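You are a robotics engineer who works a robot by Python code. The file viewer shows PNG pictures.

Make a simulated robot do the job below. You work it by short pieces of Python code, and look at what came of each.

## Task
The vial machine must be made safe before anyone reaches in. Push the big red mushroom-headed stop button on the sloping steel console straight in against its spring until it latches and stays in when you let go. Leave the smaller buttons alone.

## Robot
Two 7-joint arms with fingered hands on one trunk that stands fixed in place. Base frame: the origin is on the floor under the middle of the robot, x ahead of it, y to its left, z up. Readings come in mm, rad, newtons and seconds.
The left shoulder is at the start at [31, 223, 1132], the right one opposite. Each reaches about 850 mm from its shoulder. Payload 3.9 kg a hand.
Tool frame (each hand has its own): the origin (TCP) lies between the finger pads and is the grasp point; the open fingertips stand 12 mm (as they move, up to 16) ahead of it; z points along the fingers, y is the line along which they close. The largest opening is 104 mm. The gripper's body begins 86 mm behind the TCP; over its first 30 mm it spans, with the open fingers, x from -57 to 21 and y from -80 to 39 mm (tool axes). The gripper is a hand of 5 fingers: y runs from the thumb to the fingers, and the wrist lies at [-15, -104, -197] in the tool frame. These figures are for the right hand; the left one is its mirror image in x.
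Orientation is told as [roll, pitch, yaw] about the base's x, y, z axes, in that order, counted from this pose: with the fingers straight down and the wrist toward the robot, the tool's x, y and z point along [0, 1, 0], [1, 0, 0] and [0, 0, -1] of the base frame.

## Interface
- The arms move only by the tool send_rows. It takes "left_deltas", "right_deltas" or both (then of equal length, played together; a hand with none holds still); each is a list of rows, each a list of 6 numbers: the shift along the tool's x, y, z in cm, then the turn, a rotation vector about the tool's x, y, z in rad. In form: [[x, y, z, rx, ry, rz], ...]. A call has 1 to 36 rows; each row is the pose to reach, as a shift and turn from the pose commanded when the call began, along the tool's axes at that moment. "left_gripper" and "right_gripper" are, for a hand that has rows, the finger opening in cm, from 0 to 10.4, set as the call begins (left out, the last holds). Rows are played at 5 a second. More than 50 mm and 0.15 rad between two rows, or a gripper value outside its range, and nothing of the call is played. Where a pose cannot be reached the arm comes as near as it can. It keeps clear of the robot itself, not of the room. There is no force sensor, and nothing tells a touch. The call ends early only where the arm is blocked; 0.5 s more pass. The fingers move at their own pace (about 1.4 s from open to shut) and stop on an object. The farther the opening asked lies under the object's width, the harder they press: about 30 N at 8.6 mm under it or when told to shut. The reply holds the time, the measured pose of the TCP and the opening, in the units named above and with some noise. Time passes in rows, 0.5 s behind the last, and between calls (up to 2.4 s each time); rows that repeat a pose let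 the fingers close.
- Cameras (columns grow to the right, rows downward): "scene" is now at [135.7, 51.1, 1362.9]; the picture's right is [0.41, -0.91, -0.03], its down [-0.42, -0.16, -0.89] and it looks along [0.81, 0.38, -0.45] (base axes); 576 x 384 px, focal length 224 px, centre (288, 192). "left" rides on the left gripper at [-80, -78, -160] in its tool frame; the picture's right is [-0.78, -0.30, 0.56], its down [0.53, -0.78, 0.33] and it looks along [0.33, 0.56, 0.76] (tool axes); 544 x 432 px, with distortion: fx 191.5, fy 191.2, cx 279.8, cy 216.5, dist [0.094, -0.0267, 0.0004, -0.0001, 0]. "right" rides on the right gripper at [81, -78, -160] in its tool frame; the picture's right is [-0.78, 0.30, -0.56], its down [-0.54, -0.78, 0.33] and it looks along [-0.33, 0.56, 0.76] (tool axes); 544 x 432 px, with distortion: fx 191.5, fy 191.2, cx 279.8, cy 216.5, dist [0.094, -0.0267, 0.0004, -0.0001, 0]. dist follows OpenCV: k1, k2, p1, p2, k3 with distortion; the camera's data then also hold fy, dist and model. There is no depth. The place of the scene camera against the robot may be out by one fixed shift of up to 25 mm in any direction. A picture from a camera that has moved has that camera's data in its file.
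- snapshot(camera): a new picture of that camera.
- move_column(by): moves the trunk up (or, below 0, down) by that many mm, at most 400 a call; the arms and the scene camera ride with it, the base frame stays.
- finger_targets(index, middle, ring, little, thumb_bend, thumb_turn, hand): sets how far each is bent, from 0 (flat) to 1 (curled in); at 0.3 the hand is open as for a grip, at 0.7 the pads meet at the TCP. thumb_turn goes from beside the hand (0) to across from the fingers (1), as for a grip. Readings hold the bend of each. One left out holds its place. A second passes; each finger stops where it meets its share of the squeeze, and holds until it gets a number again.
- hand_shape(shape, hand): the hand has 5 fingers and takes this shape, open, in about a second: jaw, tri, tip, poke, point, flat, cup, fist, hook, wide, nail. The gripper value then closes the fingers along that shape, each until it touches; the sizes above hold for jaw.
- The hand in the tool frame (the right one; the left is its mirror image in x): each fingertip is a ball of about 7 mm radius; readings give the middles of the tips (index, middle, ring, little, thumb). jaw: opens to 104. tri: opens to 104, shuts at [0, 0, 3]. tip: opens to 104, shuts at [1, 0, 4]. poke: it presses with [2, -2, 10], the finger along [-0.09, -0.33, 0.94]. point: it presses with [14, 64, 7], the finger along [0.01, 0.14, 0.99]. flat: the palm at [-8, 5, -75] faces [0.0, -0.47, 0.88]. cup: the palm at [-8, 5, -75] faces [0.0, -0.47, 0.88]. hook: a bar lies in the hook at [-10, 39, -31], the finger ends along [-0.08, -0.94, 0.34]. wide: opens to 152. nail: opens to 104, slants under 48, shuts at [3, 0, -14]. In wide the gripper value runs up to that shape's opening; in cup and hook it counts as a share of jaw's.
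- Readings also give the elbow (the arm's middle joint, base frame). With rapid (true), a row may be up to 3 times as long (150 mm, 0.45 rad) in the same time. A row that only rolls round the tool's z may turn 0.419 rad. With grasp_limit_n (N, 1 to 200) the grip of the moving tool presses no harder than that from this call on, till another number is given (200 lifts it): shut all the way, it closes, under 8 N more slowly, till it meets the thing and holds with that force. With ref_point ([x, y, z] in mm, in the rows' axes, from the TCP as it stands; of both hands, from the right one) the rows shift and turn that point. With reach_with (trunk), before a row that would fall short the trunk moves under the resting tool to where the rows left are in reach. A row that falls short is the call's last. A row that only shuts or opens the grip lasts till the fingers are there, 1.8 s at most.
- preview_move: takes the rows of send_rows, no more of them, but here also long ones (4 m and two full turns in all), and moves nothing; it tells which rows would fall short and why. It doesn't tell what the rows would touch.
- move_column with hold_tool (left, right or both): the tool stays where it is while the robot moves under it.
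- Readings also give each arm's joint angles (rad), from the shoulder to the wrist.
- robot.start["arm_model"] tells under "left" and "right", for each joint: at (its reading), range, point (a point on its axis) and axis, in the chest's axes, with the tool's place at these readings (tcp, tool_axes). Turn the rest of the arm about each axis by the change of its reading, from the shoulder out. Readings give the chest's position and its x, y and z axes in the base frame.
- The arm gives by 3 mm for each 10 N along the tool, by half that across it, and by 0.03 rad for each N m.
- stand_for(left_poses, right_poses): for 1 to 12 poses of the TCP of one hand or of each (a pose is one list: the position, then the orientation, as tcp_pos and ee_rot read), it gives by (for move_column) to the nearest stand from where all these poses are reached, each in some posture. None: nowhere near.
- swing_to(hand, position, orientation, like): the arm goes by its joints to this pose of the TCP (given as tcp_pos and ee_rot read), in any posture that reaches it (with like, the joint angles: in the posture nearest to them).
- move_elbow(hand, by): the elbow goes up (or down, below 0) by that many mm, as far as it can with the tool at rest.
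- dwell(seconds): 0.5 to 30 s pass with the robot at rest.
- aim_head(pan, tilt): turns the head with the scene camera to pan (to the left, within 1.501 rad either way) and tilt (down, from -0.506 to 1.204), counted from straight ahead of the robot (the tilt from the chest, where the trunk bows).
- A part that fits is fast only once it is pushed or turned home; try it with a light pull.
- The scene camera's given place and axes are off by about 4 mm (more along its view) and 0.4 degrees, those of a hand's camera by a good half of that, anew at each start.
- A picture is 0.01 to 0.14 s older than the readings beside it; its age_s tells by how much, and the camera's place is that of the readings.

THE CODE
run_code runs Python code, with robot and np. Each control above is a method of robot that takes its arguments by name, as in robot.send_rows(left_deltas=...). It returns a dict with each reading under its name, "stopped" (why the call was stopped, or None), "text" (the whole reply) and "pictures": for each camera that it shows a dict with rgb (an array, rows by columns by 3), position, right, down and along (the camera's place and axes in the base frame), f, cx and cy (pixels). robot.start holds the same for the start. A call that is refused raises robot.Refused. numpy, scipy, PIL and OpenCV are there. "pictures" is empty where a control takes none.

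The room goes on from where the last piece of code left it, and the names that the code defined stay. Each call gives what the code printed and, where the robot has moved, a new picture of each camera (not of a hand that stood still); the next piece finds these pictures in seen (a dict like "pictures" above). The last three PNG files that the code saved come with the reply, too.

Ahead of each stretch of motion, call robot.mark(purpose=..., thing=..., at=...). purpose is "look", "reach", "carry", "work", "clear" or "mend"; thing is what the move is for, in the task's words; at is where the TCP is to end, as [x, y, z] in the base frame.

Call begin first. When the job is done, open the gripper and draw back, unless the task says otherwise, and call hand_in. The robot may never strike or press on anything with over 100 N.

Request:
begin()

```text
The code runs in /workdir/runs/start0.
t: 0.0
left_tcp_pos: [376.7, 377.8, 1150.6]
left_ee_rot: [0.0, -0.001, 0.0]
left_gripper_width: 103.7
left_shape: jaw
left_bend: [0.3, 0.3, 0.3, 0.3, 0.3, 0.97]
left_fingertips: [[-5.4, 57.6, 3.8], [10.8, 58.4, 5.1], [27.1, 60.2, -0.3], [43.1, 57.1, -18.9], [0.5, -58.5, 2.3]]
left_joint angles: [1.285, 1.215, -0.276, 2.042, 1.433, -1.984, 0.59]
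left_elbow: [146.1, 530.2, 1112.1]
right_tcp_pos: [472.7, 37.9, 1255.5]
right_ee_rot: [0.002, 0.001, -0.002]
right_gripper_width: 103.6
right_shape: jaw
right_bend: [0.3, 0.3, 0.3, 0.3, 0.3, 0.97]
right_fingertips: [[6.1, 58.3, 2.6], [-11.4, 58.8, 4.4], [-28.2, 59.3, -0.1], [-42.7, 57.4, -19.2], [0.0, -58.8, 3.1]]
right_joint angles: [2.332, 0.138, -1.457, 1.306, -1.56, 1.695, -1.97]
right_elbow: [280.7, -247.0, 1342.0]
trunk travel left (down, up): [-250.0, 141.0]
chest position: [-8.3, 2.1, 1135.3]
chest axes: [[0.9973, -0.0001, -0.0739], [0.0, 1.0, -0.002], [0.0739, 0.002, 0.9973]]
head pan, tilt: [0.428, 0.396]
at 0 s; pictures: scene, right, left
```

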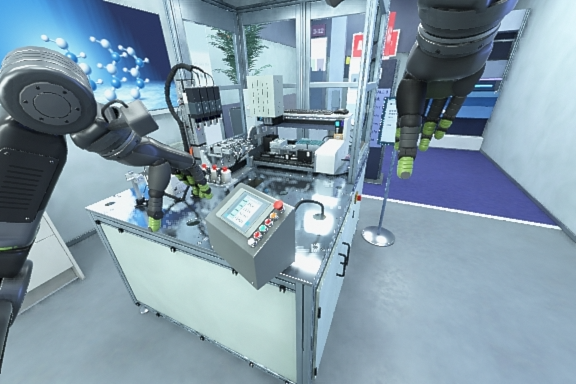

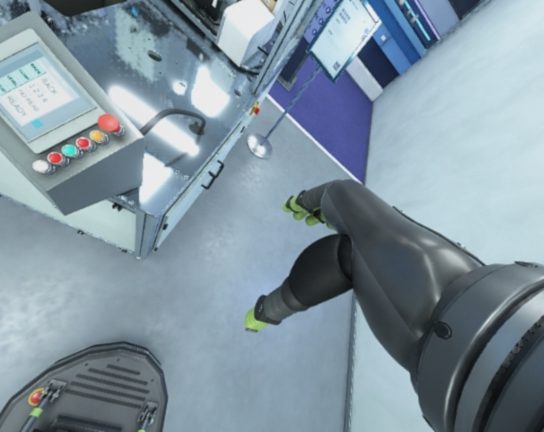

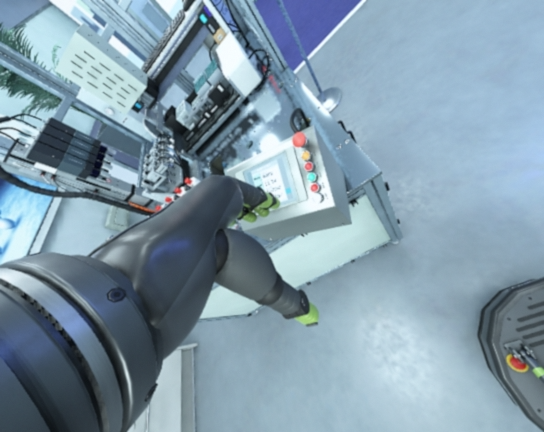

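```python
import numpy as np, cv2
from PIL import Image
S=robot.start
print(S.keys())
for k,p in S['pictures'].items():
    print(k,{a:(b if a!='rgb' else b.shape) for a,b in p.items()})
print(S['arm_model'])
def crop(p,x0,y0,x1,y1,s,name):
    im=Image.fromarray(p['rgb'][y0:y1,x0:x1].astype(np.uint8)).resize(((x1-x0)*s,(y1-y0)*s),Image.BICUBIC)
    im.save(name)
P=S['pictures']
crop(P['scene'],195,170,315,295,8,'a.png')
crop(P['right'],0,20,180,220,5,'b.png')
crop(P['left'],220,110,360,250,7,'c.png')
```

```text
dict_keys(['stopped', 'text', 't', 'left_tcp_pos', 'left_ee_rot', 'left_gripper_width', 'left_shape', 'left_bend', 'left_fingertips', 'left_joint angles', 'left_elbow', 'right_tcp_pos', 'right_ee_rot', 'right_gripper_width', 'right_shape', 'right_bend', 'right_fingertips', 'right_joint angles', 'right_elbow', 'trunk travel left (down, up)', 'chest position', 'chest axes', 'head pan, tilt', 'pictures', 'arm_model'])
scene {'position': array([ 135.7,   51.1, 1362.9]), 'right': array([ 0.4129, -0.9103, -0.0288]), 'down': array([-0.4182, -0.1614, -0.8939]), 'along': array([ 0.809 ,  0.3812, -0.4474]), 'f': 224.1, 'cx': 288.0, 'cy': 192.0, 'age_s': 0.054, 'rgb': (384, 576, 3)}
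right {'position': array([ 395.4,  118.8, 1415.8]), 'right': array([ 0.298 , -0.7754,  0.5569]), 'down': array([-0.7777, -0.5354, -0.3292]), 'along': array([ 0.5534, -0.335 , -0.7625]), 'f': 191.5, 'cx': 279.8, 'cy': 216.5, 'fy': 191.2, 'dist': array([ 0.094 , -0.0267,  0.0004, -0.0001,  0.    ]), 'model': 'radial', 'age_s': 0.046, 'rgb': (432, 544, 3)}
left {'position': array([ 298.4,  296.2, 1309.5]), 'right': array([-0.2955, -0.7764, -0.5567]), 'down': array([-0.7771,  0.5342, -0.3327]), 'along': array([ 0.5557,  0.3343, -0.7613]), 'f': 191.5, 'cx': 279.8, 'cy': 216.5, 'fy': 191.2, 'dist': array([ 0.094 , -0.0267,  0.0004, -0.0001,  0.    ]), 'model': 'radial', 'age_s': 0.048, 'rgb': (432, 544, 3)}
{'left': {'at': [1.28526, 1.21562, -0.27524, 2.04169, 1.43309, -1.98461, 0.58905], 'range': [[-1.15192, 2.96706], [-0.40143, 2.56563], [-2.56563, 2.56563], [0.03491, 2.51327], [-2.86234, 2.86234], [-2.00713, 2.00713], [-3.00197, 3.00197]], 'point': [[39.0, 151.3, 0.9], [39.0, 220.8, 1.0], [71.7, 313.0, -8.4], [158.6, 526.1, -13.4], [198.9, 492.5, 70.3], [262.2, 387.4, 235.4], [298.4, 387.5, 194.0]], 'axis': [[0.0001, -1.0, -0.002], [0.2809, -0.0019, 0.9597], [-0.3337, -0.9378, 0.0958], [0.7897, -0.3336, -0.5149], [-0.3075, 0.5111, -0.8026], [-0.4175, -0.8304, -0.3689], [-0.6593, -0.0025, 0.7519]], 'slides': [False, False, False, False, False, False, False], 'tcp': [380.9, 373.0, 46.4], 'tool_axes': [[-0.0002, 1.0, 0.0031], [0.9973, 0.0, 0.074], [0.074, 0.0031, -0.9973]]}, 'right': {'at': [2.33211, 0.13806, -1.45805, 1.30638, -1.55963, 1.69524, -1.96995], 'range': [[-1.15192, 2.96706], [-0.40143, 2.56563], [-2.56563, 2.56563], [0.03491, 2.51327], [-2.86234, 2.86234], [-2.00713, 2.00713], [-3.00197, 3.00197]], 'point': [[39.0, -155.8, 0.3], [39.0, -225.3, 0.1], [109.4, -239.0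, 67.3], [274.2, -251.1, 227.6], [308.0, -170.6, 273.8], [350.7, 17.2, 345.8], [386.9, 17.4, 304.4]], 'axis': [[0.0001, -1.0, -0.002], [0.6904, 0.0015, -0.7234], [0.7165, -0.1389, 0.6836], [-0.6972, -0.113, 0.7079], [0.2077, 0.9133, 0.3503], [-0.6938, 0.39, -0.6055], [0.6585, 0.003, -0.7526]], 'slides': [False, False, False, False, False, False, False], 'tcp': [469.2, 33.0, 156.8], 'tool_axes': [[-0.0008, 1.0, 0.0032], [0.9973, 0.0006, 0.073], [0.073, 0.0033, -0.9973]]}}
at 0 s; pictures: a.png, b.png, c.png
```

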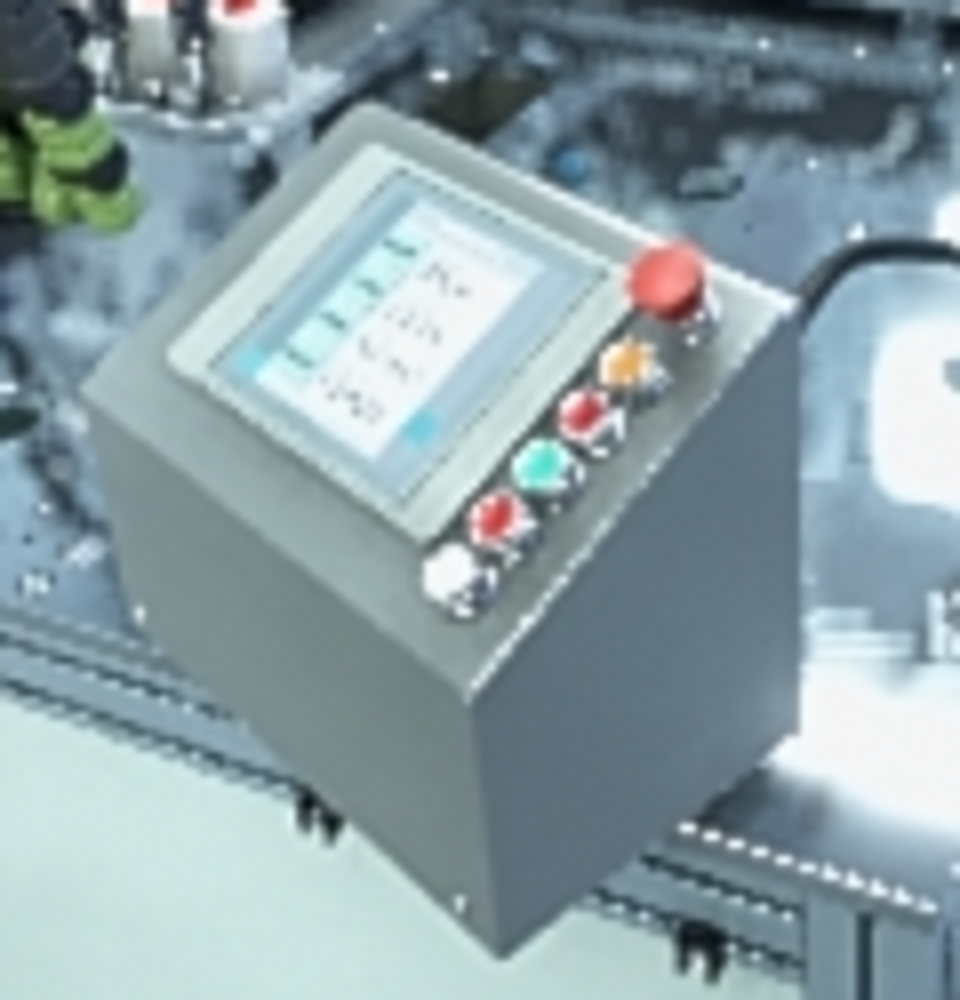

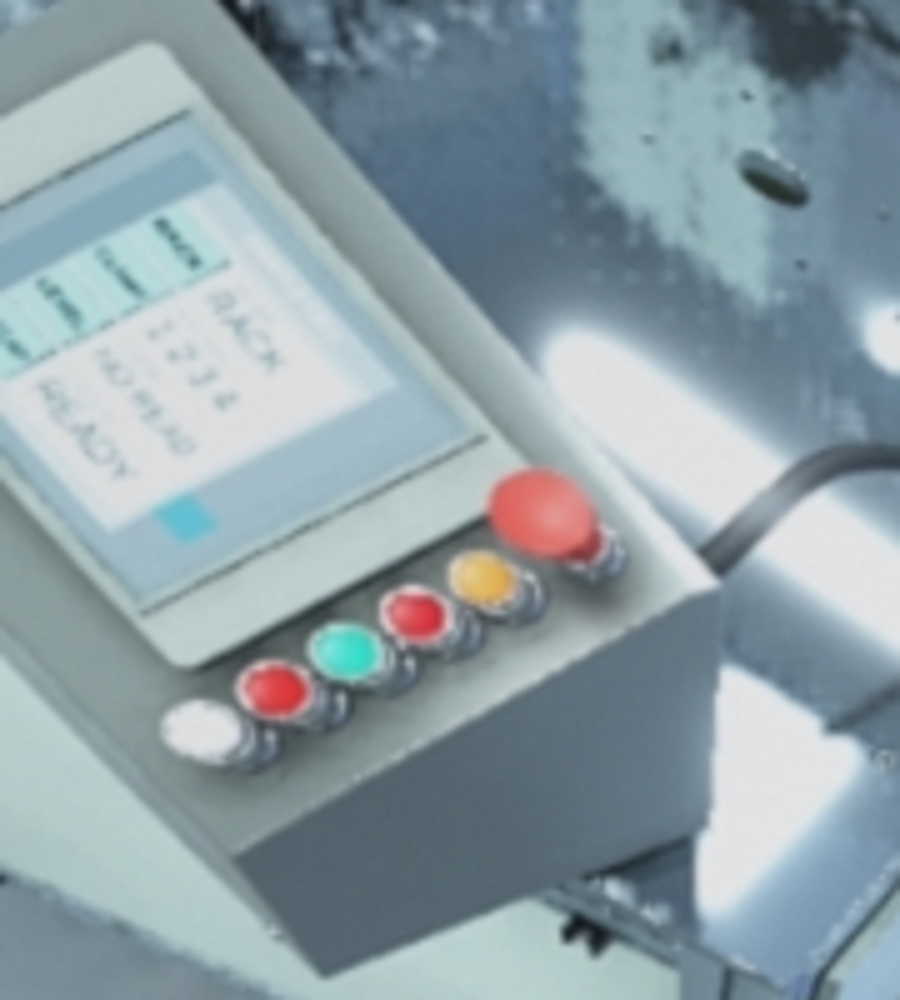

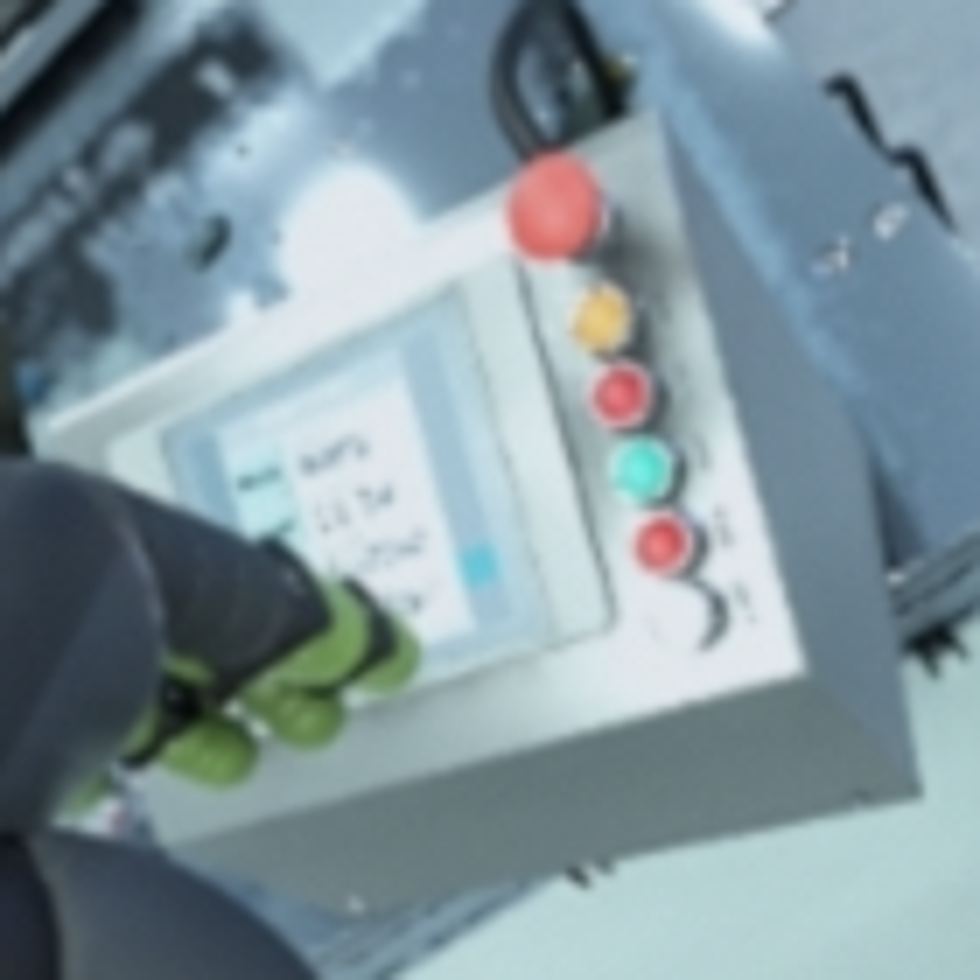

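```python
def ray(p,u,v):
    if 'dist' in p:
        K=np.array([[p['f'],0,p['cx']],[0,p.get('fy',p['f']),p['cy']],[0,0,1.]])
        xy=cv2.undistortPointsIter(np.array([[[u,v]]],float),K,np.array(p['dist'],float),None,None,(cv2.TERM_CRITERIA_COUNT|cv2.TERM_CRITERIA_EPS,100,1e-9))[0,0]
    else:
        xy=np.array([(u-p['cx'])/p['f'],(v-p['cy'])/p['f']])
    d=xy[0]*np.array(p['right'])+xy[1]*np.array(p['down'])+np.array(p['along'])
    return np.array(p['position'],float),d/np.linalg.norm(d)
def proj(p,X):
    d=np.array(X,float)-p['position']
    x,y,z=d@p['right'],d@p['down'],d@p['along']
    x/=z;y/=z
    if 'dist' in p:
        k1,k2,p1,p2,k3=p['dist'];r2=x*x+y*y;c=1+k1*r2+k2*r2*r2+k3*r2**3
        x,y=x*c+2*p1*x*y+p2*(r2+2*x*x),y*c+p1*(r2+2*y*y)+2*p2*x*y
    return np.array([p['f']*x+p['cx'],p.get('fy',p['f'])*y+p['cy']])
def tri(rays):
    A=np.zeros((3,3));b=np.zeros(3)
    for o,d in rays:
        M=np.eye(3)-np.outer(d,d);A+=M;b+=M@o
    X=np.linalg.solve(A,b)
    return X,[float(np.linalg.norm(np.cross(X-o,d))) for o,d in rays]
C={'scene':(195,170,8),'right':(0,20,5),'left':(220,110,7)}
obs={'mush':{'scene':(665,278),'right':(541,512),'left':(553,207)},
'orange':{'scene':(624,362),'right':(482,578),'left':(601,319)},
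'red1':{'scene':(583,412),'right':(414,614),'left':(620,395)},
'green':{'scene':(540,465),'right':(346,652),'left':(641,469)},
'red2':{'scene':(494,516),'right':(274,689),'left':(662,545)},
'white':{'scene':(447,572),'right':(199,730),'left':(683,620)},
'BR':{'scene':(797,303),'right':(720,585),'left':(655,112)},
'FR':{'scene':(470,697),'right':(236,857),'left':(806,672)},
'FL':{'scene':(82,390),'left':(170,848)},
'BL':{'scene':(357,100),'left':(35,425)},
'FRb':{'scene':(503,958),'right':(326,977),'left':(921,797)},
'scrFR':{'scene':(420,545),'right':(188,672),'left':(612,628)},
'scrBL':{'scene':(372,140),'right':(152,38),'left':(108,445)},
}
def px(c,uv,off=0.5):
    x0,y0,s=C[c];return (x0+uv[0]/s-off,y0+uv[1]/s-off)
np.set_printoptions(precision=3,suppress=True)
R={}
for off in (0.5,0):
  print('off',off)
  for k,o in obs.items():
    X,e=tri([ray(P[c],*px(c,uv,off)) for c,uv in o.items()])
    s=''
    if 'right' in o:
        X2,e2=tri([ray(P[c],*px(c,o[c],off)) for c in ('left','right')]); s=f'{X2} {np.round(e2,1)}'
    print(k,X,np.round(e,1),s)
    if off==0.5:R[k]=X
```

```text
off 0.5
mush [ 621.6    313.645 1047.793] [1.4 0.8 1.3] [ 623.36   314.219 1044.874] [0.1 0.1]
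orange [ 601.655  320.525 1022.534] [1.8 1.3 1.8] [ 604.342  321.249 1017.957] [0.4 0.4]
red1 [ 582.836  327.754 1011.688] [1.5 1.1 1.5] [ 584.936  328.531 1007.633] [0.3 0.3]
green [ 564.017  334.695 1000.527] [1.2 1.  1. ] [565.644 335.16  997.403] [0.3 0.3]
red2 [544.846 342.036 990.219] [1.5 1.3 1.4] [546.683 342.536 986.529] [0.7 0.7]
white [525.474 349.271 979.208] [1.5 1.3 1.1] [526.868 349.377 976.631] [0.7 0.7]
BR [ 649.952  276.019 1028.452] [2.9 1.5 2.6] [ 653.344  276.929 1022.617] [0.2 0.2]
FR [503.17  329.34  951.121] [1.5 1.3 0.5] [504.037 329.024 949.821] [0.6 0.6]
FL [566.963 548.463 978.445] [0.4 0.4] 
BL [ 711.459  509.82  1048.848] [0.8 0.8] 
FRb [503.346 329.854 829.341] [1.3 0.5 1.1] [503.421 329.091 830.859] [0.4 0.4]
scrFR [542.888 370.601 971.053] [3.3 2.8 0.7] [545.928 370.892 966.005] [0.2 0.2]
scrBL [ 701.254  493.894 1032.983] [4.7 3.2 3.6] [ 709.52   499.227 1023.255] [0.4 0.4]
off 0
mush [ 622.793  313.438 1045.439] [1.6 0.4 1.5] [ 624.222  314.212 1042.655] [0.3 0.3]
orange [ 602.645  320.313 1020.123] [1.9 0.9 2.2] [ 605.089  321.283 1015.528] [0.7 0.7]
red1 [ 583.658  327.553 1009.313] [1.7 0.7 1.9] [ 585.549  328.609 1005.167] [0.6 0.6]
green [564.686 334.501 998.189] [1.1 0.7 1.4] [566.126 335.275 994.907] [0.5 0.5]
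red2 [545.363 341.845 987.938] [1.2 1.1 1.8] [547.035 342.687 984.008] [0.9 0.9]
white [525.853 349.078 976.982] [1.  1.1 1.4] [527.094 349.56  974.094] [0.9 0.9]
BR [ 651.318  275.567 1025.911] [3.2 1.2 2.9] [ 654.523  276.668 1020.034] [0. 0.]
FR [503.362 329.006 948.952] [0.8 1.  0.1] [504.133 329.086 947.114] [0.3 0.3]
FL [568.868 550.171 974.392] [0.4 0.4] 
BL [ 717.666  513.198 1043.385] [1.2 1.2] 
FRb [503.347 329.333 826.81 ] [0.5 0.4 0.3] [503.521 329.14  826.767] [0.2 0.2]
scrFR [543.408 370.531 968.62 ] [2.7 2.4 1. ] [546.302 371.23  963.217] [0.1 0.1]
scrBL [ 703.57   495.076 1029.766] [4.4 2.5 4. ] [ 711.46   500.738 1020.1  ] [0.8 0.8]
at 0 s; pictures: none, as the robot has not moved
```

```python
from scipy.optimize import least_squares
from scipy.spatial.transform import Rotation as Rot
def adj(p,dt,dr):
    q=dict(p);Rm=Rot.from_rotvec(dr).as_matrix()
    q['position']=p['position']+dt
    for a in('right','down','along'):q[a]=Rm@p[a]
    return q
def frame(yaw,sl):
    h=np.array([np.cos(yaw),np.sin(yaw),0]);l=np.array([-np.sin(yaw),np.cos(yaw),0]);z=np.array([0,0,1.])
    u=h*np.cos(sl)+z*np.sin(sl);n=-h*np.sin(sl)+z*np.cos(sl)
    return u,l,n
def model(x):
    FR=x[:3];yaw,sl,L,W,H,b0,pitch,bl,bh,mu,mh=x[3:14]
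    u,l,n=frame(yaw,sl)
    M={'FR':FR,'BR':FR+L*u,'FL':FR+W*l,'BL':FR+L*u+W*l,'FRb':FR-[0,0,H]}
    for i,k in enumerate(['white','red2','green','red1','orange']):M[k]=FR+(b0+i*pitch)*u+bl*l+bh*n
    M['mush']=FR+mu*u+bl*l+mh*n
    return M
def res(x,off):
    M=model(x);r=[]
    cams={c:adj(P[c],x[14+6*i:17+6*i],x[17+6*i:20+6*i]) for i,c in enumerate(['scene','right','left'])}
    for k in M:
        for c,uv in obs[k].items():
            r+=list((proj(cams[c],M[k])-px(c,uv,off))/(0.3 if k.islower() else 0.5))
    r+=list(x[14:17]/12)+list(x[17:20]/0.005)+list(x[20:23]/2)+list(x[23:26]/0.004)+list(x[26:29]/2)+list(x[29:32]/0.004)
    return np.array(r)
x0=np.r_[503,329,950,-0.34,0.46,175,230,120,25,23,27,18,140,30,np.zeros(18)]
for off in(0,0.5):
    f=least_squares(res,x0,args=(off,),x_scale='jac')
    cov=np.linalg.inv(f.jac.T@f.jac)
    print(f.cost,f.x,np.degrees(f.x[3:5]),np.degrees(np.sqrt(np.diag(cov))[3:5]));print(model(f.x)['mush'],frame(*f.x[3:5]))
fit=f.x
crop(P['right'],85,100,135,150,18,'a.png')
crop(P['scene'],262,190,300,228,22,'b.png')
crop(P['scene'],0,0,576,384,2,'c.png')
```

```text
17.540852507811767 [507.684 330.894 937.617  -0.354   0.483 177.729 270.735 122.638  26.786
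  23.51   26.792  20.148 151.632  34.329   2.037   2.666  -6.418  -0.005
   0.001  -0.002   0.604  -0.448  -0.998  -0.003  -0.003   0.002  -0.661
   0.373   1.176   0.003   0.002  -0.001] [-20.276  27.68 ] [0.289 0.462]
[ 627.967  315.02  1038.457] (array([ 0.831, -0.307,  0.465]), array([0.347, 0.938, 0.   ]), array([-0.436,  0.161,  0.886]))
17.358909137599415 [507.828 331.022 939.762  -0.355   0.485 176.896 270.041 121.699  26.674
  23.409  26.678  19.936 150.976  33.987   3.817   2.89   -7.563  -0.005
   0.001  -0.003   0.721  -0.377  -0.887  -0.003  -0.003   0.002  -0.827
   0.297   1.097   0.002   0.002  -0.001] [-20.331  27.801] [0.29  0.461]
[ 627.463  315.144 1040.241] (array([ 0.829, -0.307,  0.466]), array([0.347, 0.938, 0.   ]), array([-0.437,  0.162,  0.885]))
at 0 s; pictures: a.png, b.png, c.png
```

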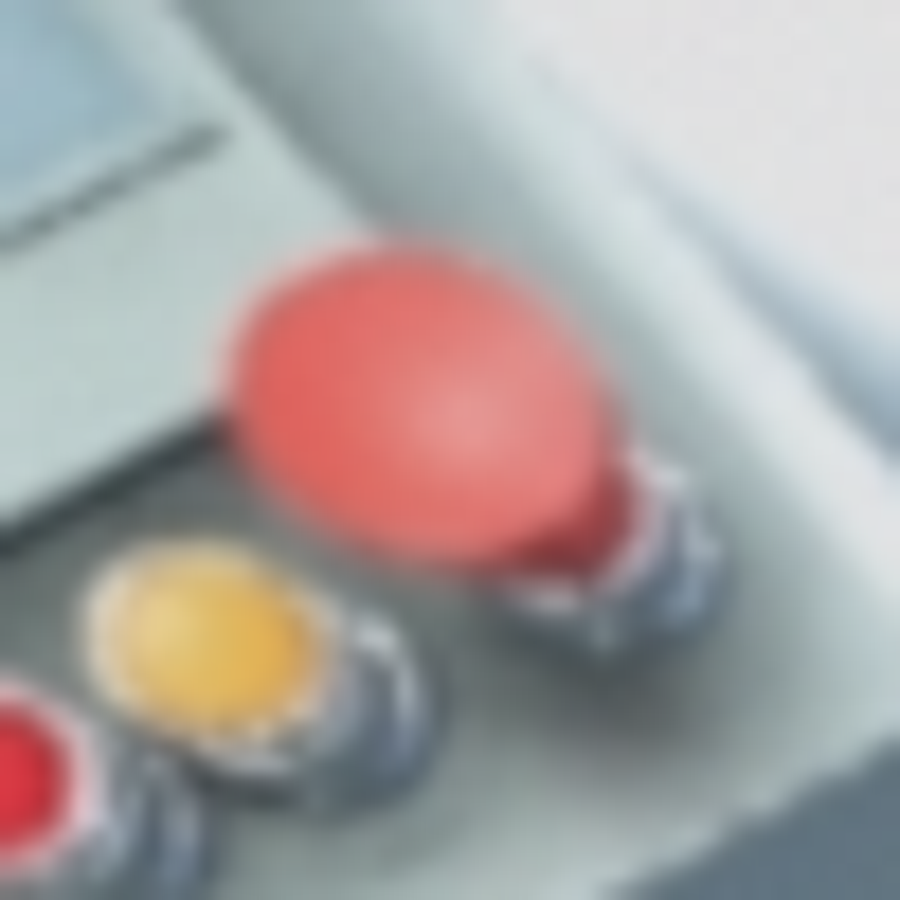

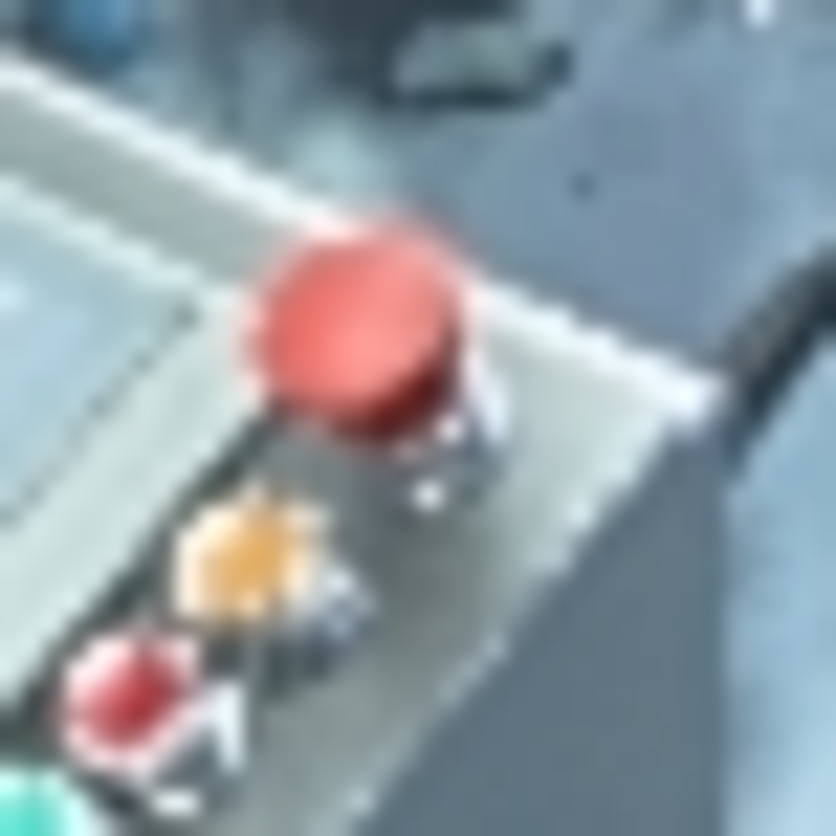

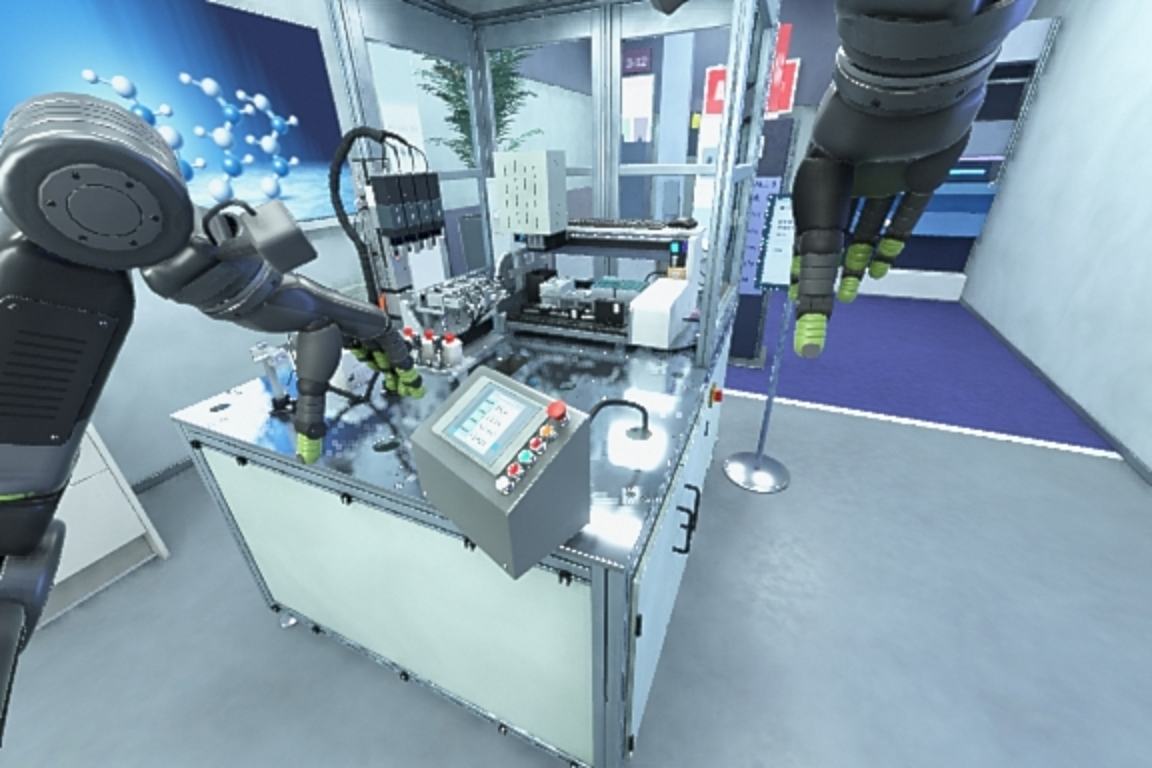

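```python
R0=np.array([[0,1,0],[1,0,0],[0,0,-1.]]).T
def Rtool(rpy): return Rot.from_euler('xyz',rpy).as_matrix()@R0
def rpy_of(Rm): return Rot.from_matrix(Rm@R0.T).as_euler('xyz')
u,l,n=frame(*fit[3:5]); B=np.array([627.,315.,1040.])
fdir=np.array([0.09,-0.33,0.94]);fdir/=np.linalg.norm(fdir); tip=np.array([-2,-2,10.])
Rs=Rtool(S['left_ee_rot']);ps=np.array(S['left_tcp_pos'])
def minrot(a,b):
    c=np.cross(a,b);return Rot.from_rotvec(c/np.linalg.norm(c)*np.arctan2(np.linalg.norm(c),a@b)).as_matrix()
def rows_for(p0,Rm0,poses):
    return [list(np.r_[Rm0.T@(p-p0)/10,Rot.from_matrix(Rm0.T@Rm).as_rotvec()]) for p,Rm in poses]
for spin in(-0.4,-0.2,0,0.2):
    Rg=Rot.from_rotvec(n*spin).as_matrix()@minrot(Rs@fdir,-n)@Rs
    pg=lambda h:B+h*n-Rg@tip
    print(spin,rpy_of(Rg),'wrist',pg(0)+Rg@[15,-104,-197],'cam',pg(0)+Rg@[-80,-78,-160])
    r=robot.preview_move(left_deltas=rows_for(ps,Rs,[(pg(50),Rg),(pg(-20),Rg)]))
    print(r['text'])
```

```text
-0.4 [-0.081 -0.821 -0.384] wrist [ 436.089  428.468 1104.96 ] cam [ 435.737  323.258 1104.113]
every row is in reach
left fingertips at the last pose, as now bent (base frame): [[666.0, 294.0, 1072.0], [675.0, 309.0, 1071.0], [680.0, 325.0, 1074.0], [672.0, 346.0, 1084.0], [594.0, 329.0, 987.0]]
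-0.2 [-0.216 -0.811 -0.108] wrist [ 420.656  398.815 1102.762] cam [ 438.927  295.51  1110.773]
every row is in reach
left fingertips at the last pose, as now bent (base frame): [[670.0, 304.0, 1072.0], [676.0, 320.0, 1070.0], [678.0, 337.0, 1070.0], [667.0, 357.0, 1079.0], [590.0, 319.0, 987.0]]
0 [-0.34  -0.777  0.157] wrist [ 410.671  366.849 1103.681] cam [ 447.145  269.453 1119.609]
every row is in reach
left fingertips at the last pose, as now bent (base frame): [[672.0, 315.0, 1071.0], [674.0, 331.0, 1067.0], [674.0, 349.0, 1066.0], [659.0, 367.0, 1073.0], [589.0, 308.0, 988.0]]
0.2 [-0.442 -0.721  0.404] wrist [ 406.532  333.846 1107.681] cam [ 460.062  246.129 1130.268]
every row is in reach
left fingertips at the last pose, as now bent (base frame): [[671.0, 325.0, 1069.0], [671.0, 342.0, 1063.0], [667.0, 358.0, 1061.0], [650.0, 375.0, 1067.0], [589.0, 297.0, 990.0]]
at 0 s; pictures: scene
```

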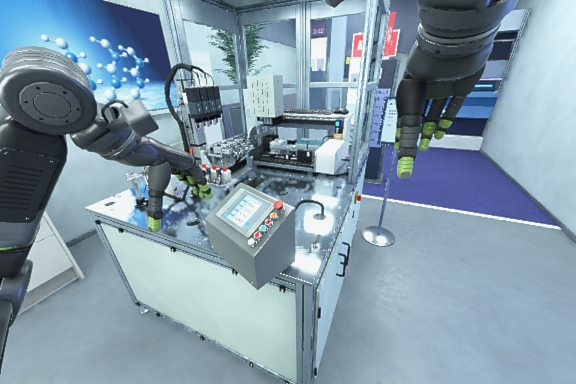

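```python
Rg=Rot.from_rotvec(n*-0.2).as_matrix()@minrot(Rs@fdir,-n)@Rs
robot.mark(purpose="reach",thing="big red mushroom-headed stop button",at=[float(v) for v in B+45*n-Rg@tip])
r=robot.hand_shape(shape="poke",hand="left")
print(r['text'])
T=np.array(r['left_fingertips'])
print('height over index tip',-(T-T[0])@fdir)
```

```text
t: 1.6
left_tcp_pos: [377.1, 377.7, 1150.2]
left_ee_rot: [-0.002, 0.001, 0.0]
left_gripper_width: 0.1
left_shape: poke
left_bend: [0.66, 0.92, 0.93, 0.93, 1.0, 0.93]
left_fingertips: [[-0.5, 5.5, 5.1], [9.5, -4.7, -44.9], [24.8, -7.5, -52.3], [38.1, -9.1, -55.8], [-11.6, 1.6, -37.2]]
left_joint angles: [1.285, 1.215, -0.276, 2.042, 1.433, -1.983, 0.59]
left_elbow: [153.2, 527.4, 1109.9]
right_tcp_pos: [472.9, 37.8, 1255.4]
right_ee_rot: [0.0, 0.003, -0.002]
right_gripper_width: 103.6
right_shape: jaw
right_bend: [0.3, 0.3, 0.3, 0.3, 0.3, 0.97]
right_fingertips: [[6.1, 58.3, 2.6], [-11.4, 58.8, 4.4], [-28.2, 59.3, -0.1], [-42.7, 57.4, -19.2], [0.0, -58.8, 3.1]]
right_joint angles: [2.332, 0.138, -1.459, 1.306, -1.559, 1.696, -1.972]
right_elbow: [281.5, -247.3, 1342.6]
trunk travel left (down, up): [-250.0, 141.0]
chest position: [-8.2, 2.1, 1135.3]
chest axes: [[0.9973, -0.0001, -0.0739], [0.0, 1.0, -0.002], [0.0739, 0.002, 0.9973]]
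head pan, tilt: [0.428, 0.396]
height over index tip [ 0.    42.721 47.375 48.939 39.462]
at 2 s; pictures: scene, left
```

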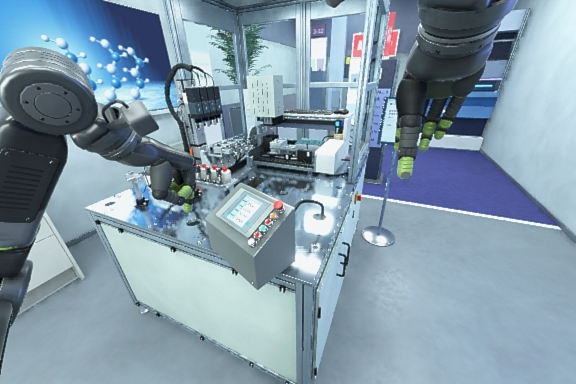

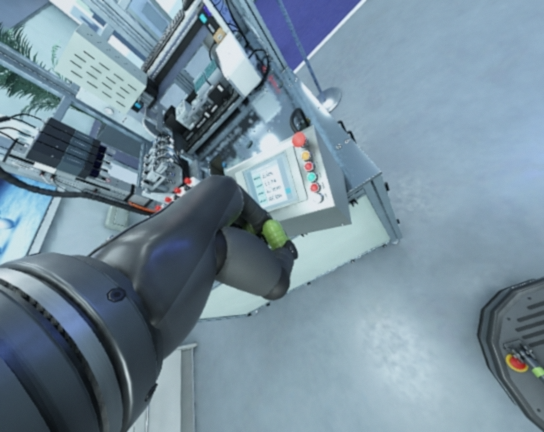

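```python
def path(p0,Rm0,p1,Rm1,N):
    rv=Rot.from_matrix(Rm0.T@Rm1).as_rotvec();out=[]
    for i in range(1,N+1):
        t=i/N;s=0.5*t+0.5*(3*t*t-2*t**3)
        out.append((p0+(p1-p0)*s,Rm0@Rot.from_rotvec(rv*s).as_matrix()))
    return out
ball=np.array([-0.5,5.5,5.1])
tip=np.array([-1.,1.,11.])
p1=B+40*n-Rg@tip
pc,Rc=ps.copy(),Rs.copy()
robot.mark(purpose="reach",thing="big red mushroom-headed stop button",at=[float(v) for v in p1])
r=robot.send_rows(left_deltas=rows_for(pc,Rc,path(pc,Rc,p1,Rg,10)))
pc,Rc=p1,Rg
print(r['text']);print(p1,rpy_of(Rg))
```

```text
t: 4.2
left_tcp_pos: [601.2, 325.2, 1081.1]
left_ee_rot: [-0.213, -0.807, -0.111]
left_gripper_width: 0.1
left_shape: poke
left_bend: [0.71, 0.93, 0.95, 0.96, 1.0, 1.0]
left_fingertips: [[-2.1, 0.7, 3.3], [8.7, -3.7, -47.2], [24.5, -7.3, -54.7], [37.3, -8.5, -61.4], [-5.9, -3.3, -40.5]]
left_joint angles: [0.665, 0.976, -0.202, 1.862, 0.951, -0.668, 0.335]
left_elbow: [148.7, 491.8, 986.2]
right_tcp_pos: [473.1, 37.7, 1255.4]
right_ee_rot: [0.0, 0.003, -0.002]
right_gripper_width: 103.6
right_shape: jaw
right_bend: [0.3, 0.3, 0.3, 0.3, 0.3, 0.97]
right_fingertips: [[6.1, 58.3, 2.6], [-11.4, 58.8, 4.4], [-28.2, 59.3, -0.1], [-42.7, 57.4, -19.2], [0.0, -58.8, 3.1]]
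right_joint angles: [2.335, 0.136, -1.457, 1.304, -1.559, 1.698, -1.972]
right_elbow: [283.7, -248.2, 1341.6]
left joints allow a turn about the tool's z of: [0.175, -1.745]
trunk travel left (down, up): [-250.0, 141.0]
chest position: [-6.9, 2.2, 1133.7]
chest axes: [[0.9972, -0.0001, -0.0753], [0.0, 1.0, -0.0019], [0.0753, 0.0019, 0.9972]]
head pan, tilt: [0.428, 0.396]
[ 601.593  325.699 1081.909] [-0.216 -0.811 -0.108]
at 4 s; pictures: scene, left
```

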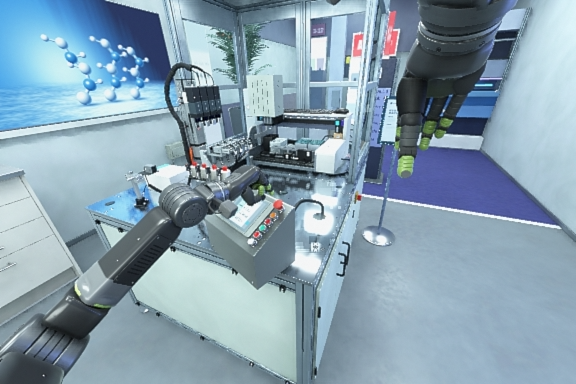

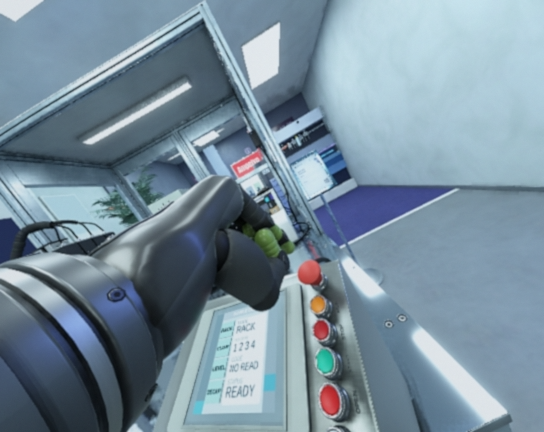

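```python
from PIL import ImageDraw
rr=robot.snapshot(camera='right');Pr=rr['pictures']['right']
rl=robot.snapshot(camera='left');Pl=rl['pictures']['left']
Psc=seen['scene']
def over(p,box,s,pts,name):
    x0,y0,x1,y1=box
    im=Image.fromarray(p['rgb'][y0:y1,x0:x1].astype(np.uint8)).resize(((x1-x0)*s,(y1-y0)*s),Image.BICUBIC)
    d=ImageDraw.Draw(im)
    for X,c in pts:
        q=(proj(p,X)+0.5-[x0,y0])*s
        d.ellipse([q[0]-3,q[1]-3,q[0]+3,q[1]+3],fill=c)
    im.save(name)
pm=np.array(r['left_tcp_pos']);Rm=Rtool(r['left_ee_rot'])
bc=pm+Rm@np.array(r['left_fingertips'][0])
M=model(fit)
pts=[(bc,'blue'),(pm+Rm@[-2,-2,10],'cyan')]+[(M[k],'black') for k in M]
over(Pl,(250,220,400,432),5,pts,'a.png')
over(Pr,(20,60,170,200),7,pts,'b.png')
over(Psc,(225,165,315,260),10,pts,'c.png')
print(bc,(bc-B)@u,(bc-B)@l,(bc-B)@n)
```

```text
[ 603.373  322.191 1079.682] -3.3004110948081644 -1.4663433775191776 46.599695193821894
at 4 s; pictures: a.png, b.png, c.png
```

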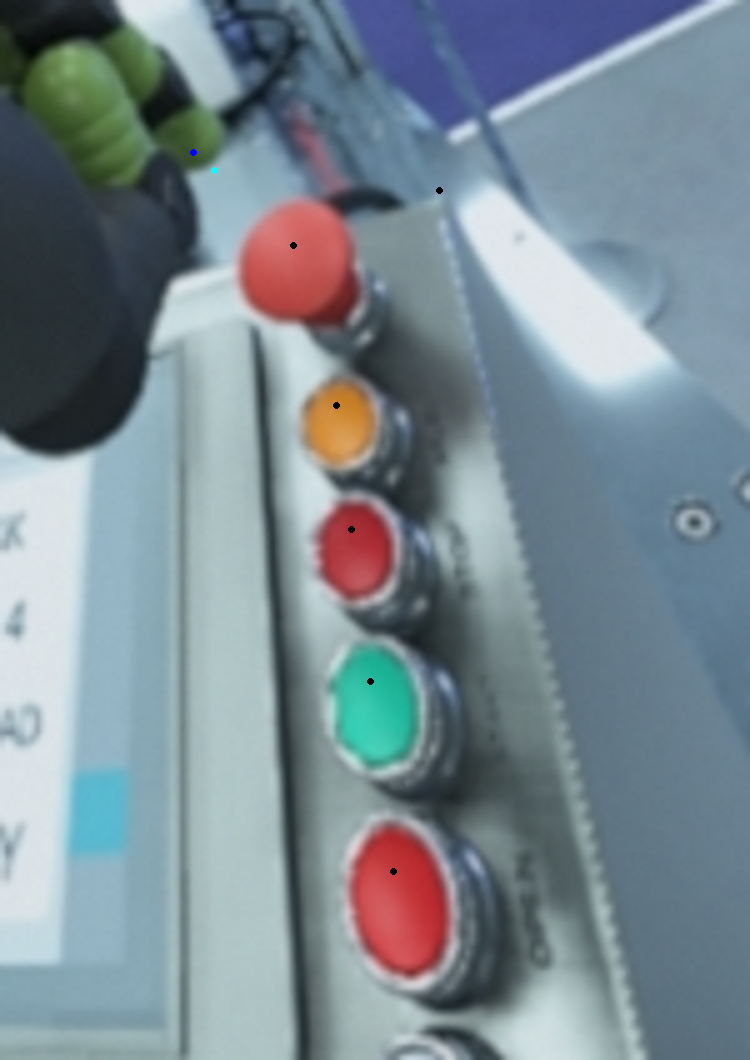

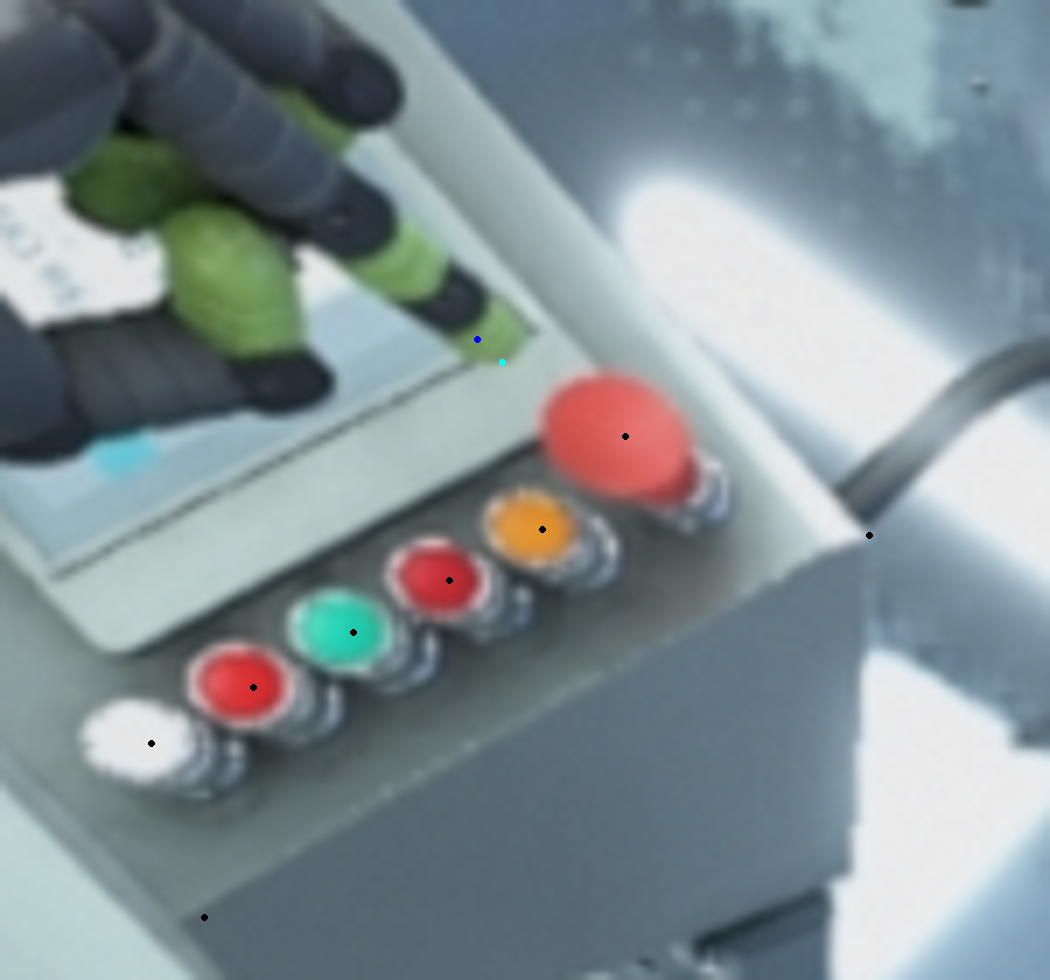

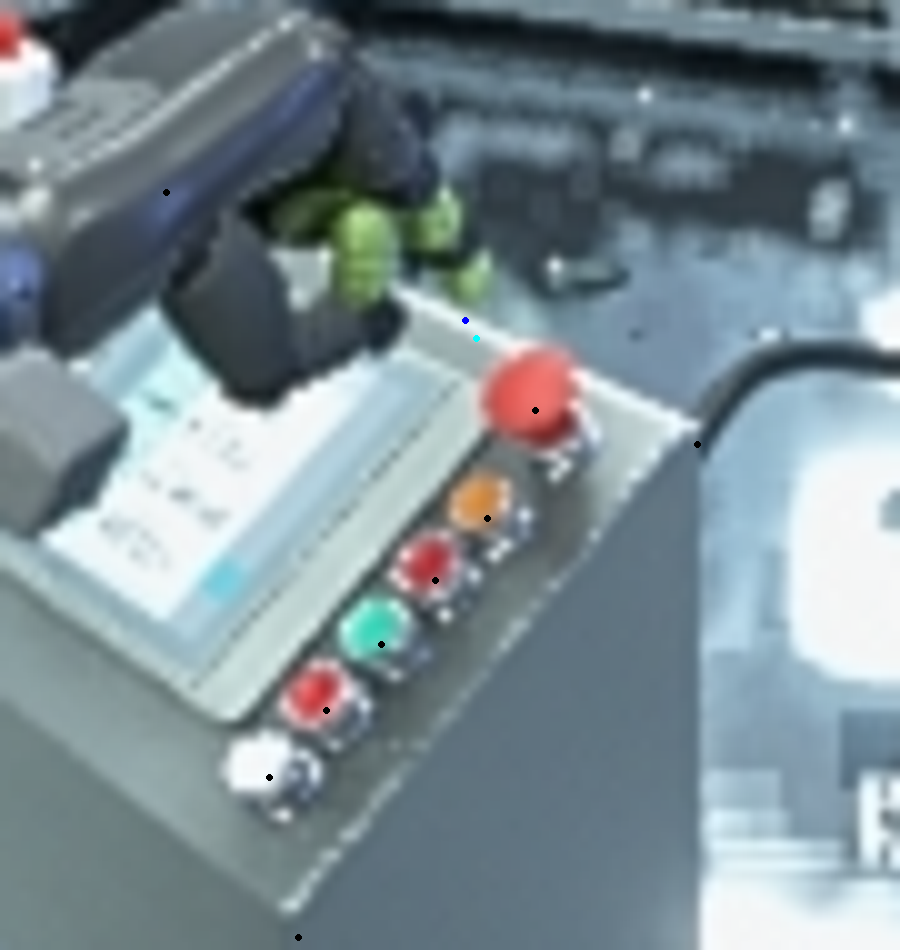

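```python
def adj2(p,dt,dr):
    A=np.array([p['right'],p['down'],p['along']]).T
    return adj(p,A@dt,A@dr)
views=[('scene',P['scene'],C['scene'],{k:o['scene'] for k,o in obs.items() if 'scene' in o and not k.startswith('scr')}),
('right',P['right'],C['right'],{k:o['right'] for k,o in obs.items() if 'right' in o and not k.startswith('scr')}),
('left',P['left'],C['left'],{k:o['left'] for k,o in obs.items() if 'left' in o and not k.startswith('scr')}),
('left',Pl,(250,220,5),dict(mush=(297,261),orange=(340,423),red1=(357,549),green=(377,706),red2=(401,900),BR=(443,197),ball=(190,135))),
('right',Pr,(20,60,7),dict(mush=(615,434),orange=(530,525),red1=(437,577),green=(341,628),red2=(240,682),white=(138,738),ball=(493,331),BR=(866,538),FR=(190,918))),
('scene',Psc,(225,165,10),dict(mush=(529,390),orange=(478,499),red1=(426,562),green=(374,627),red2=(316,692),white=(256,764),ball=(470,278),BR=(699,426),FR=(290,912)))]
ci={'scene':0,'right':1,'left':2}
def res2(x,off,sb):
    M=model(x);M['ball']=bc+x[32:35];r=[]
    for j,(c,p,(x0,y0,s),o) in enumerate(views):
        i=ci[c];e=x[35+6*j:41+6*j]
        q=adj2(p,x[14+6*i:17+6*i]+e[:3],x[17+6*i:20+6*i]+e[3:])
        for k,uv in o.items():
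            r+=list((proj(q,M[k])-(np.array(uv)/s+[x0,y0]-off))/(0.35 if k.islower() and k!='ball' else 0.7))
        r+=list(e[:3]/0.4)+list(e[3:]/0.0015)
    r+=list(x[14:17]/12)+list(x[17:20]/0.005)+list(x[20:23]/2)+list(x[23:26]/0.004)+list(x[26:29]/2)+list(x[29:32]/0.004)+list(x[32:35]/sb)
    return np.array(r)
for off in(0,0.5):
  for sb in (1,3):
    f=least_squares(res2,np.r_[fit[:14],np.zeros(18+3+36)],args=(off,sb),x_scale='jac')
    u2,l2,n2=frame(*f.x[3:5]);A=np.array([u2,l2,n2]);m=model(f.x)['mush']
    print(off,sb,round(f.cost,1),np.degrees(f.x[3:5]),f.x[5:14],'\n  mush',m,'ball-mush',A@(bc-m),'visible ball-mush',A@(bc+f.x[32:35]-m))
fit2=f.x
```

```text
0 1 22.1 [-19.995  27.148] [177.853 270.097 122.584  26.46   23.468  27.709  19.161 151.121  33.239] 
  mush [ 626.63   317.619 1034.549] ball-mush [-0.244 -3.657 50.846] visible ball-mush [ 0.699 -3.926 50.563]
0 3 20.7 [-20.038  27.236] [177.928 270.196 122.577  26.42   23.496  27.761  19.112 151.228  33.206] 
  mush [ 627.807  316.685 1034.79 ] ball-mush [-1.542 -3.199 51.284] visible ball-mush [ 1.172 -3.673 50.225]
0.5 1 22.8 [-20.036  27.259] [177.469 269.825 122.141  26.41   23.431  27.63   19.053 150.876  33.079] 
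  mush [ 626.52   317.71  1034.857] ball-mush [-0.165 -3.721 50.51 ] visible ball-mush [ 0.805 -3.947 50.307]
0.5 3 21.5 [-20.077  27.343] [177.467 269.797 122.068  26.356  23.448  27.665  19.001 150.911  33.036] 
  mush [ 627.659  316.829 1035.306] ball-mush [-1.514 -3.301 50.74 ] visible ball-mush [ 1.271 -3.696 49.972]
at 4 s; pictures: none, as the robot has not moved
```

```python
u,l,n=frame(*fit2[3:5]);B=np.array([627.,317.3,1035.])
lat=3.7*l-0.3*u
pre=pc.copy()
ds=[8,19,29,36,40,43,46,49,52,54]
ws=[0.35,0.8,1,1,1,1,1,1,1,1]
poses=[(pre+lat*w-n*d,Rg) for d,w in zip(ds,ws)]
robot.mark(purpose="work",thing="big red mushroom-headed stop button",at=[float(v) for v in poses[-1][0]])
r=robot.send_rows(left_deltas=rows_for(pc,Rc,poses))
pc=poses[-1][0]
print(r['text'])
A=np.array([u,l,n])
def report(r):
    pm=np.array(r['left_tcp_pos']);Rm=Rtool(r['left_ee_rot'])
    b=pm+Rm@np.array(r['left_fingertips'][0])
    print('tcp-cmd (u,l,n)',A@(pm-pc),'rot err',Rot.from_matrix(Rm@Rc.T).as_rotvec(),'ball-B',A@(b-B))
    return b
b=report(r)
Pr2=robot.snapshot(camera='right')['pictures']['right'];Pl2=robot.snapshot(camera='left')['pictures']['left']
over(Pr2,(70,85,150,160),12,[],'a.png')
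over(Pr,(70,85,150,160),12,[],'b.png')
over(Pl2,(250,210,350,320),9,[],'c.png')
```

```text
t: 6.7
left_tcp_pos: [620.2, 322.0, 1043.9]
left_ee_rot: [-0.213, -0.826, -0.107]
left_gripper_width: 0.1
left_shape: poke
left_bend: [0.71, 0.93, 0.95, 0.96, 1.0, 1.0]
left_fingertips: [[-2.6, 2.3, 2.5], [8.7, -3.7, -47.2], [24.5, -7.3, -54.7], [37.3, -8.5, -61.4], [-5.9, -3.3, -40.5]]
left_joint angles: [0.634, 0.909, -0.246, 1.782, 0.915, -0.562, 0.274]
left_elbow: [155.8, 477.7, 967.2]
right_tcp_pos: [469.2, 37.3, 1256.7]
right_ee_rot: [0.0, -0.001, -0.002]
right_gripper_width: 103.6
right_shape: jaw
right_bend: [0.3, 0.3, 0.3, 0.3, 0.3, 0.97]
right_fingertips: [[6.1, 58.3, 2.6], [-11.4, 58.8, 4.4], [-28.2, 59.3, -0.1], [-42.7, 57.4, -19.2], [0.0, -58.8, 3.1]]
right_joint angles: [2.334, 0.136, -1.457, 1.302, -1.559, 1.698, -1.972]
right_elbow: [281.2, -250.1, 1338.9]
left joints allow a turn about the tool's z of: [0.175, -4.189]
trunk travel left (down, up): [-250.0, 141.0]
chest position: [-10.6, 2.2, 1134.1]
chest axes: [[0.9974, 0.0002, -0.0724], [-0.0003, 1.0, -0.0016], [0.0724, 0.0016, 0.9974]]
head pan, tilt: [0.428, 0.396]
tcp-cmd (u,l,n) [-0.506 -0.787 11.627] rot err [ 0.001 -0.015  0.004] ball-B [ 0.37  -0.188 10.287]
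at 7 s; pictures: scene, right, left, a.png, b.png, c.png
```

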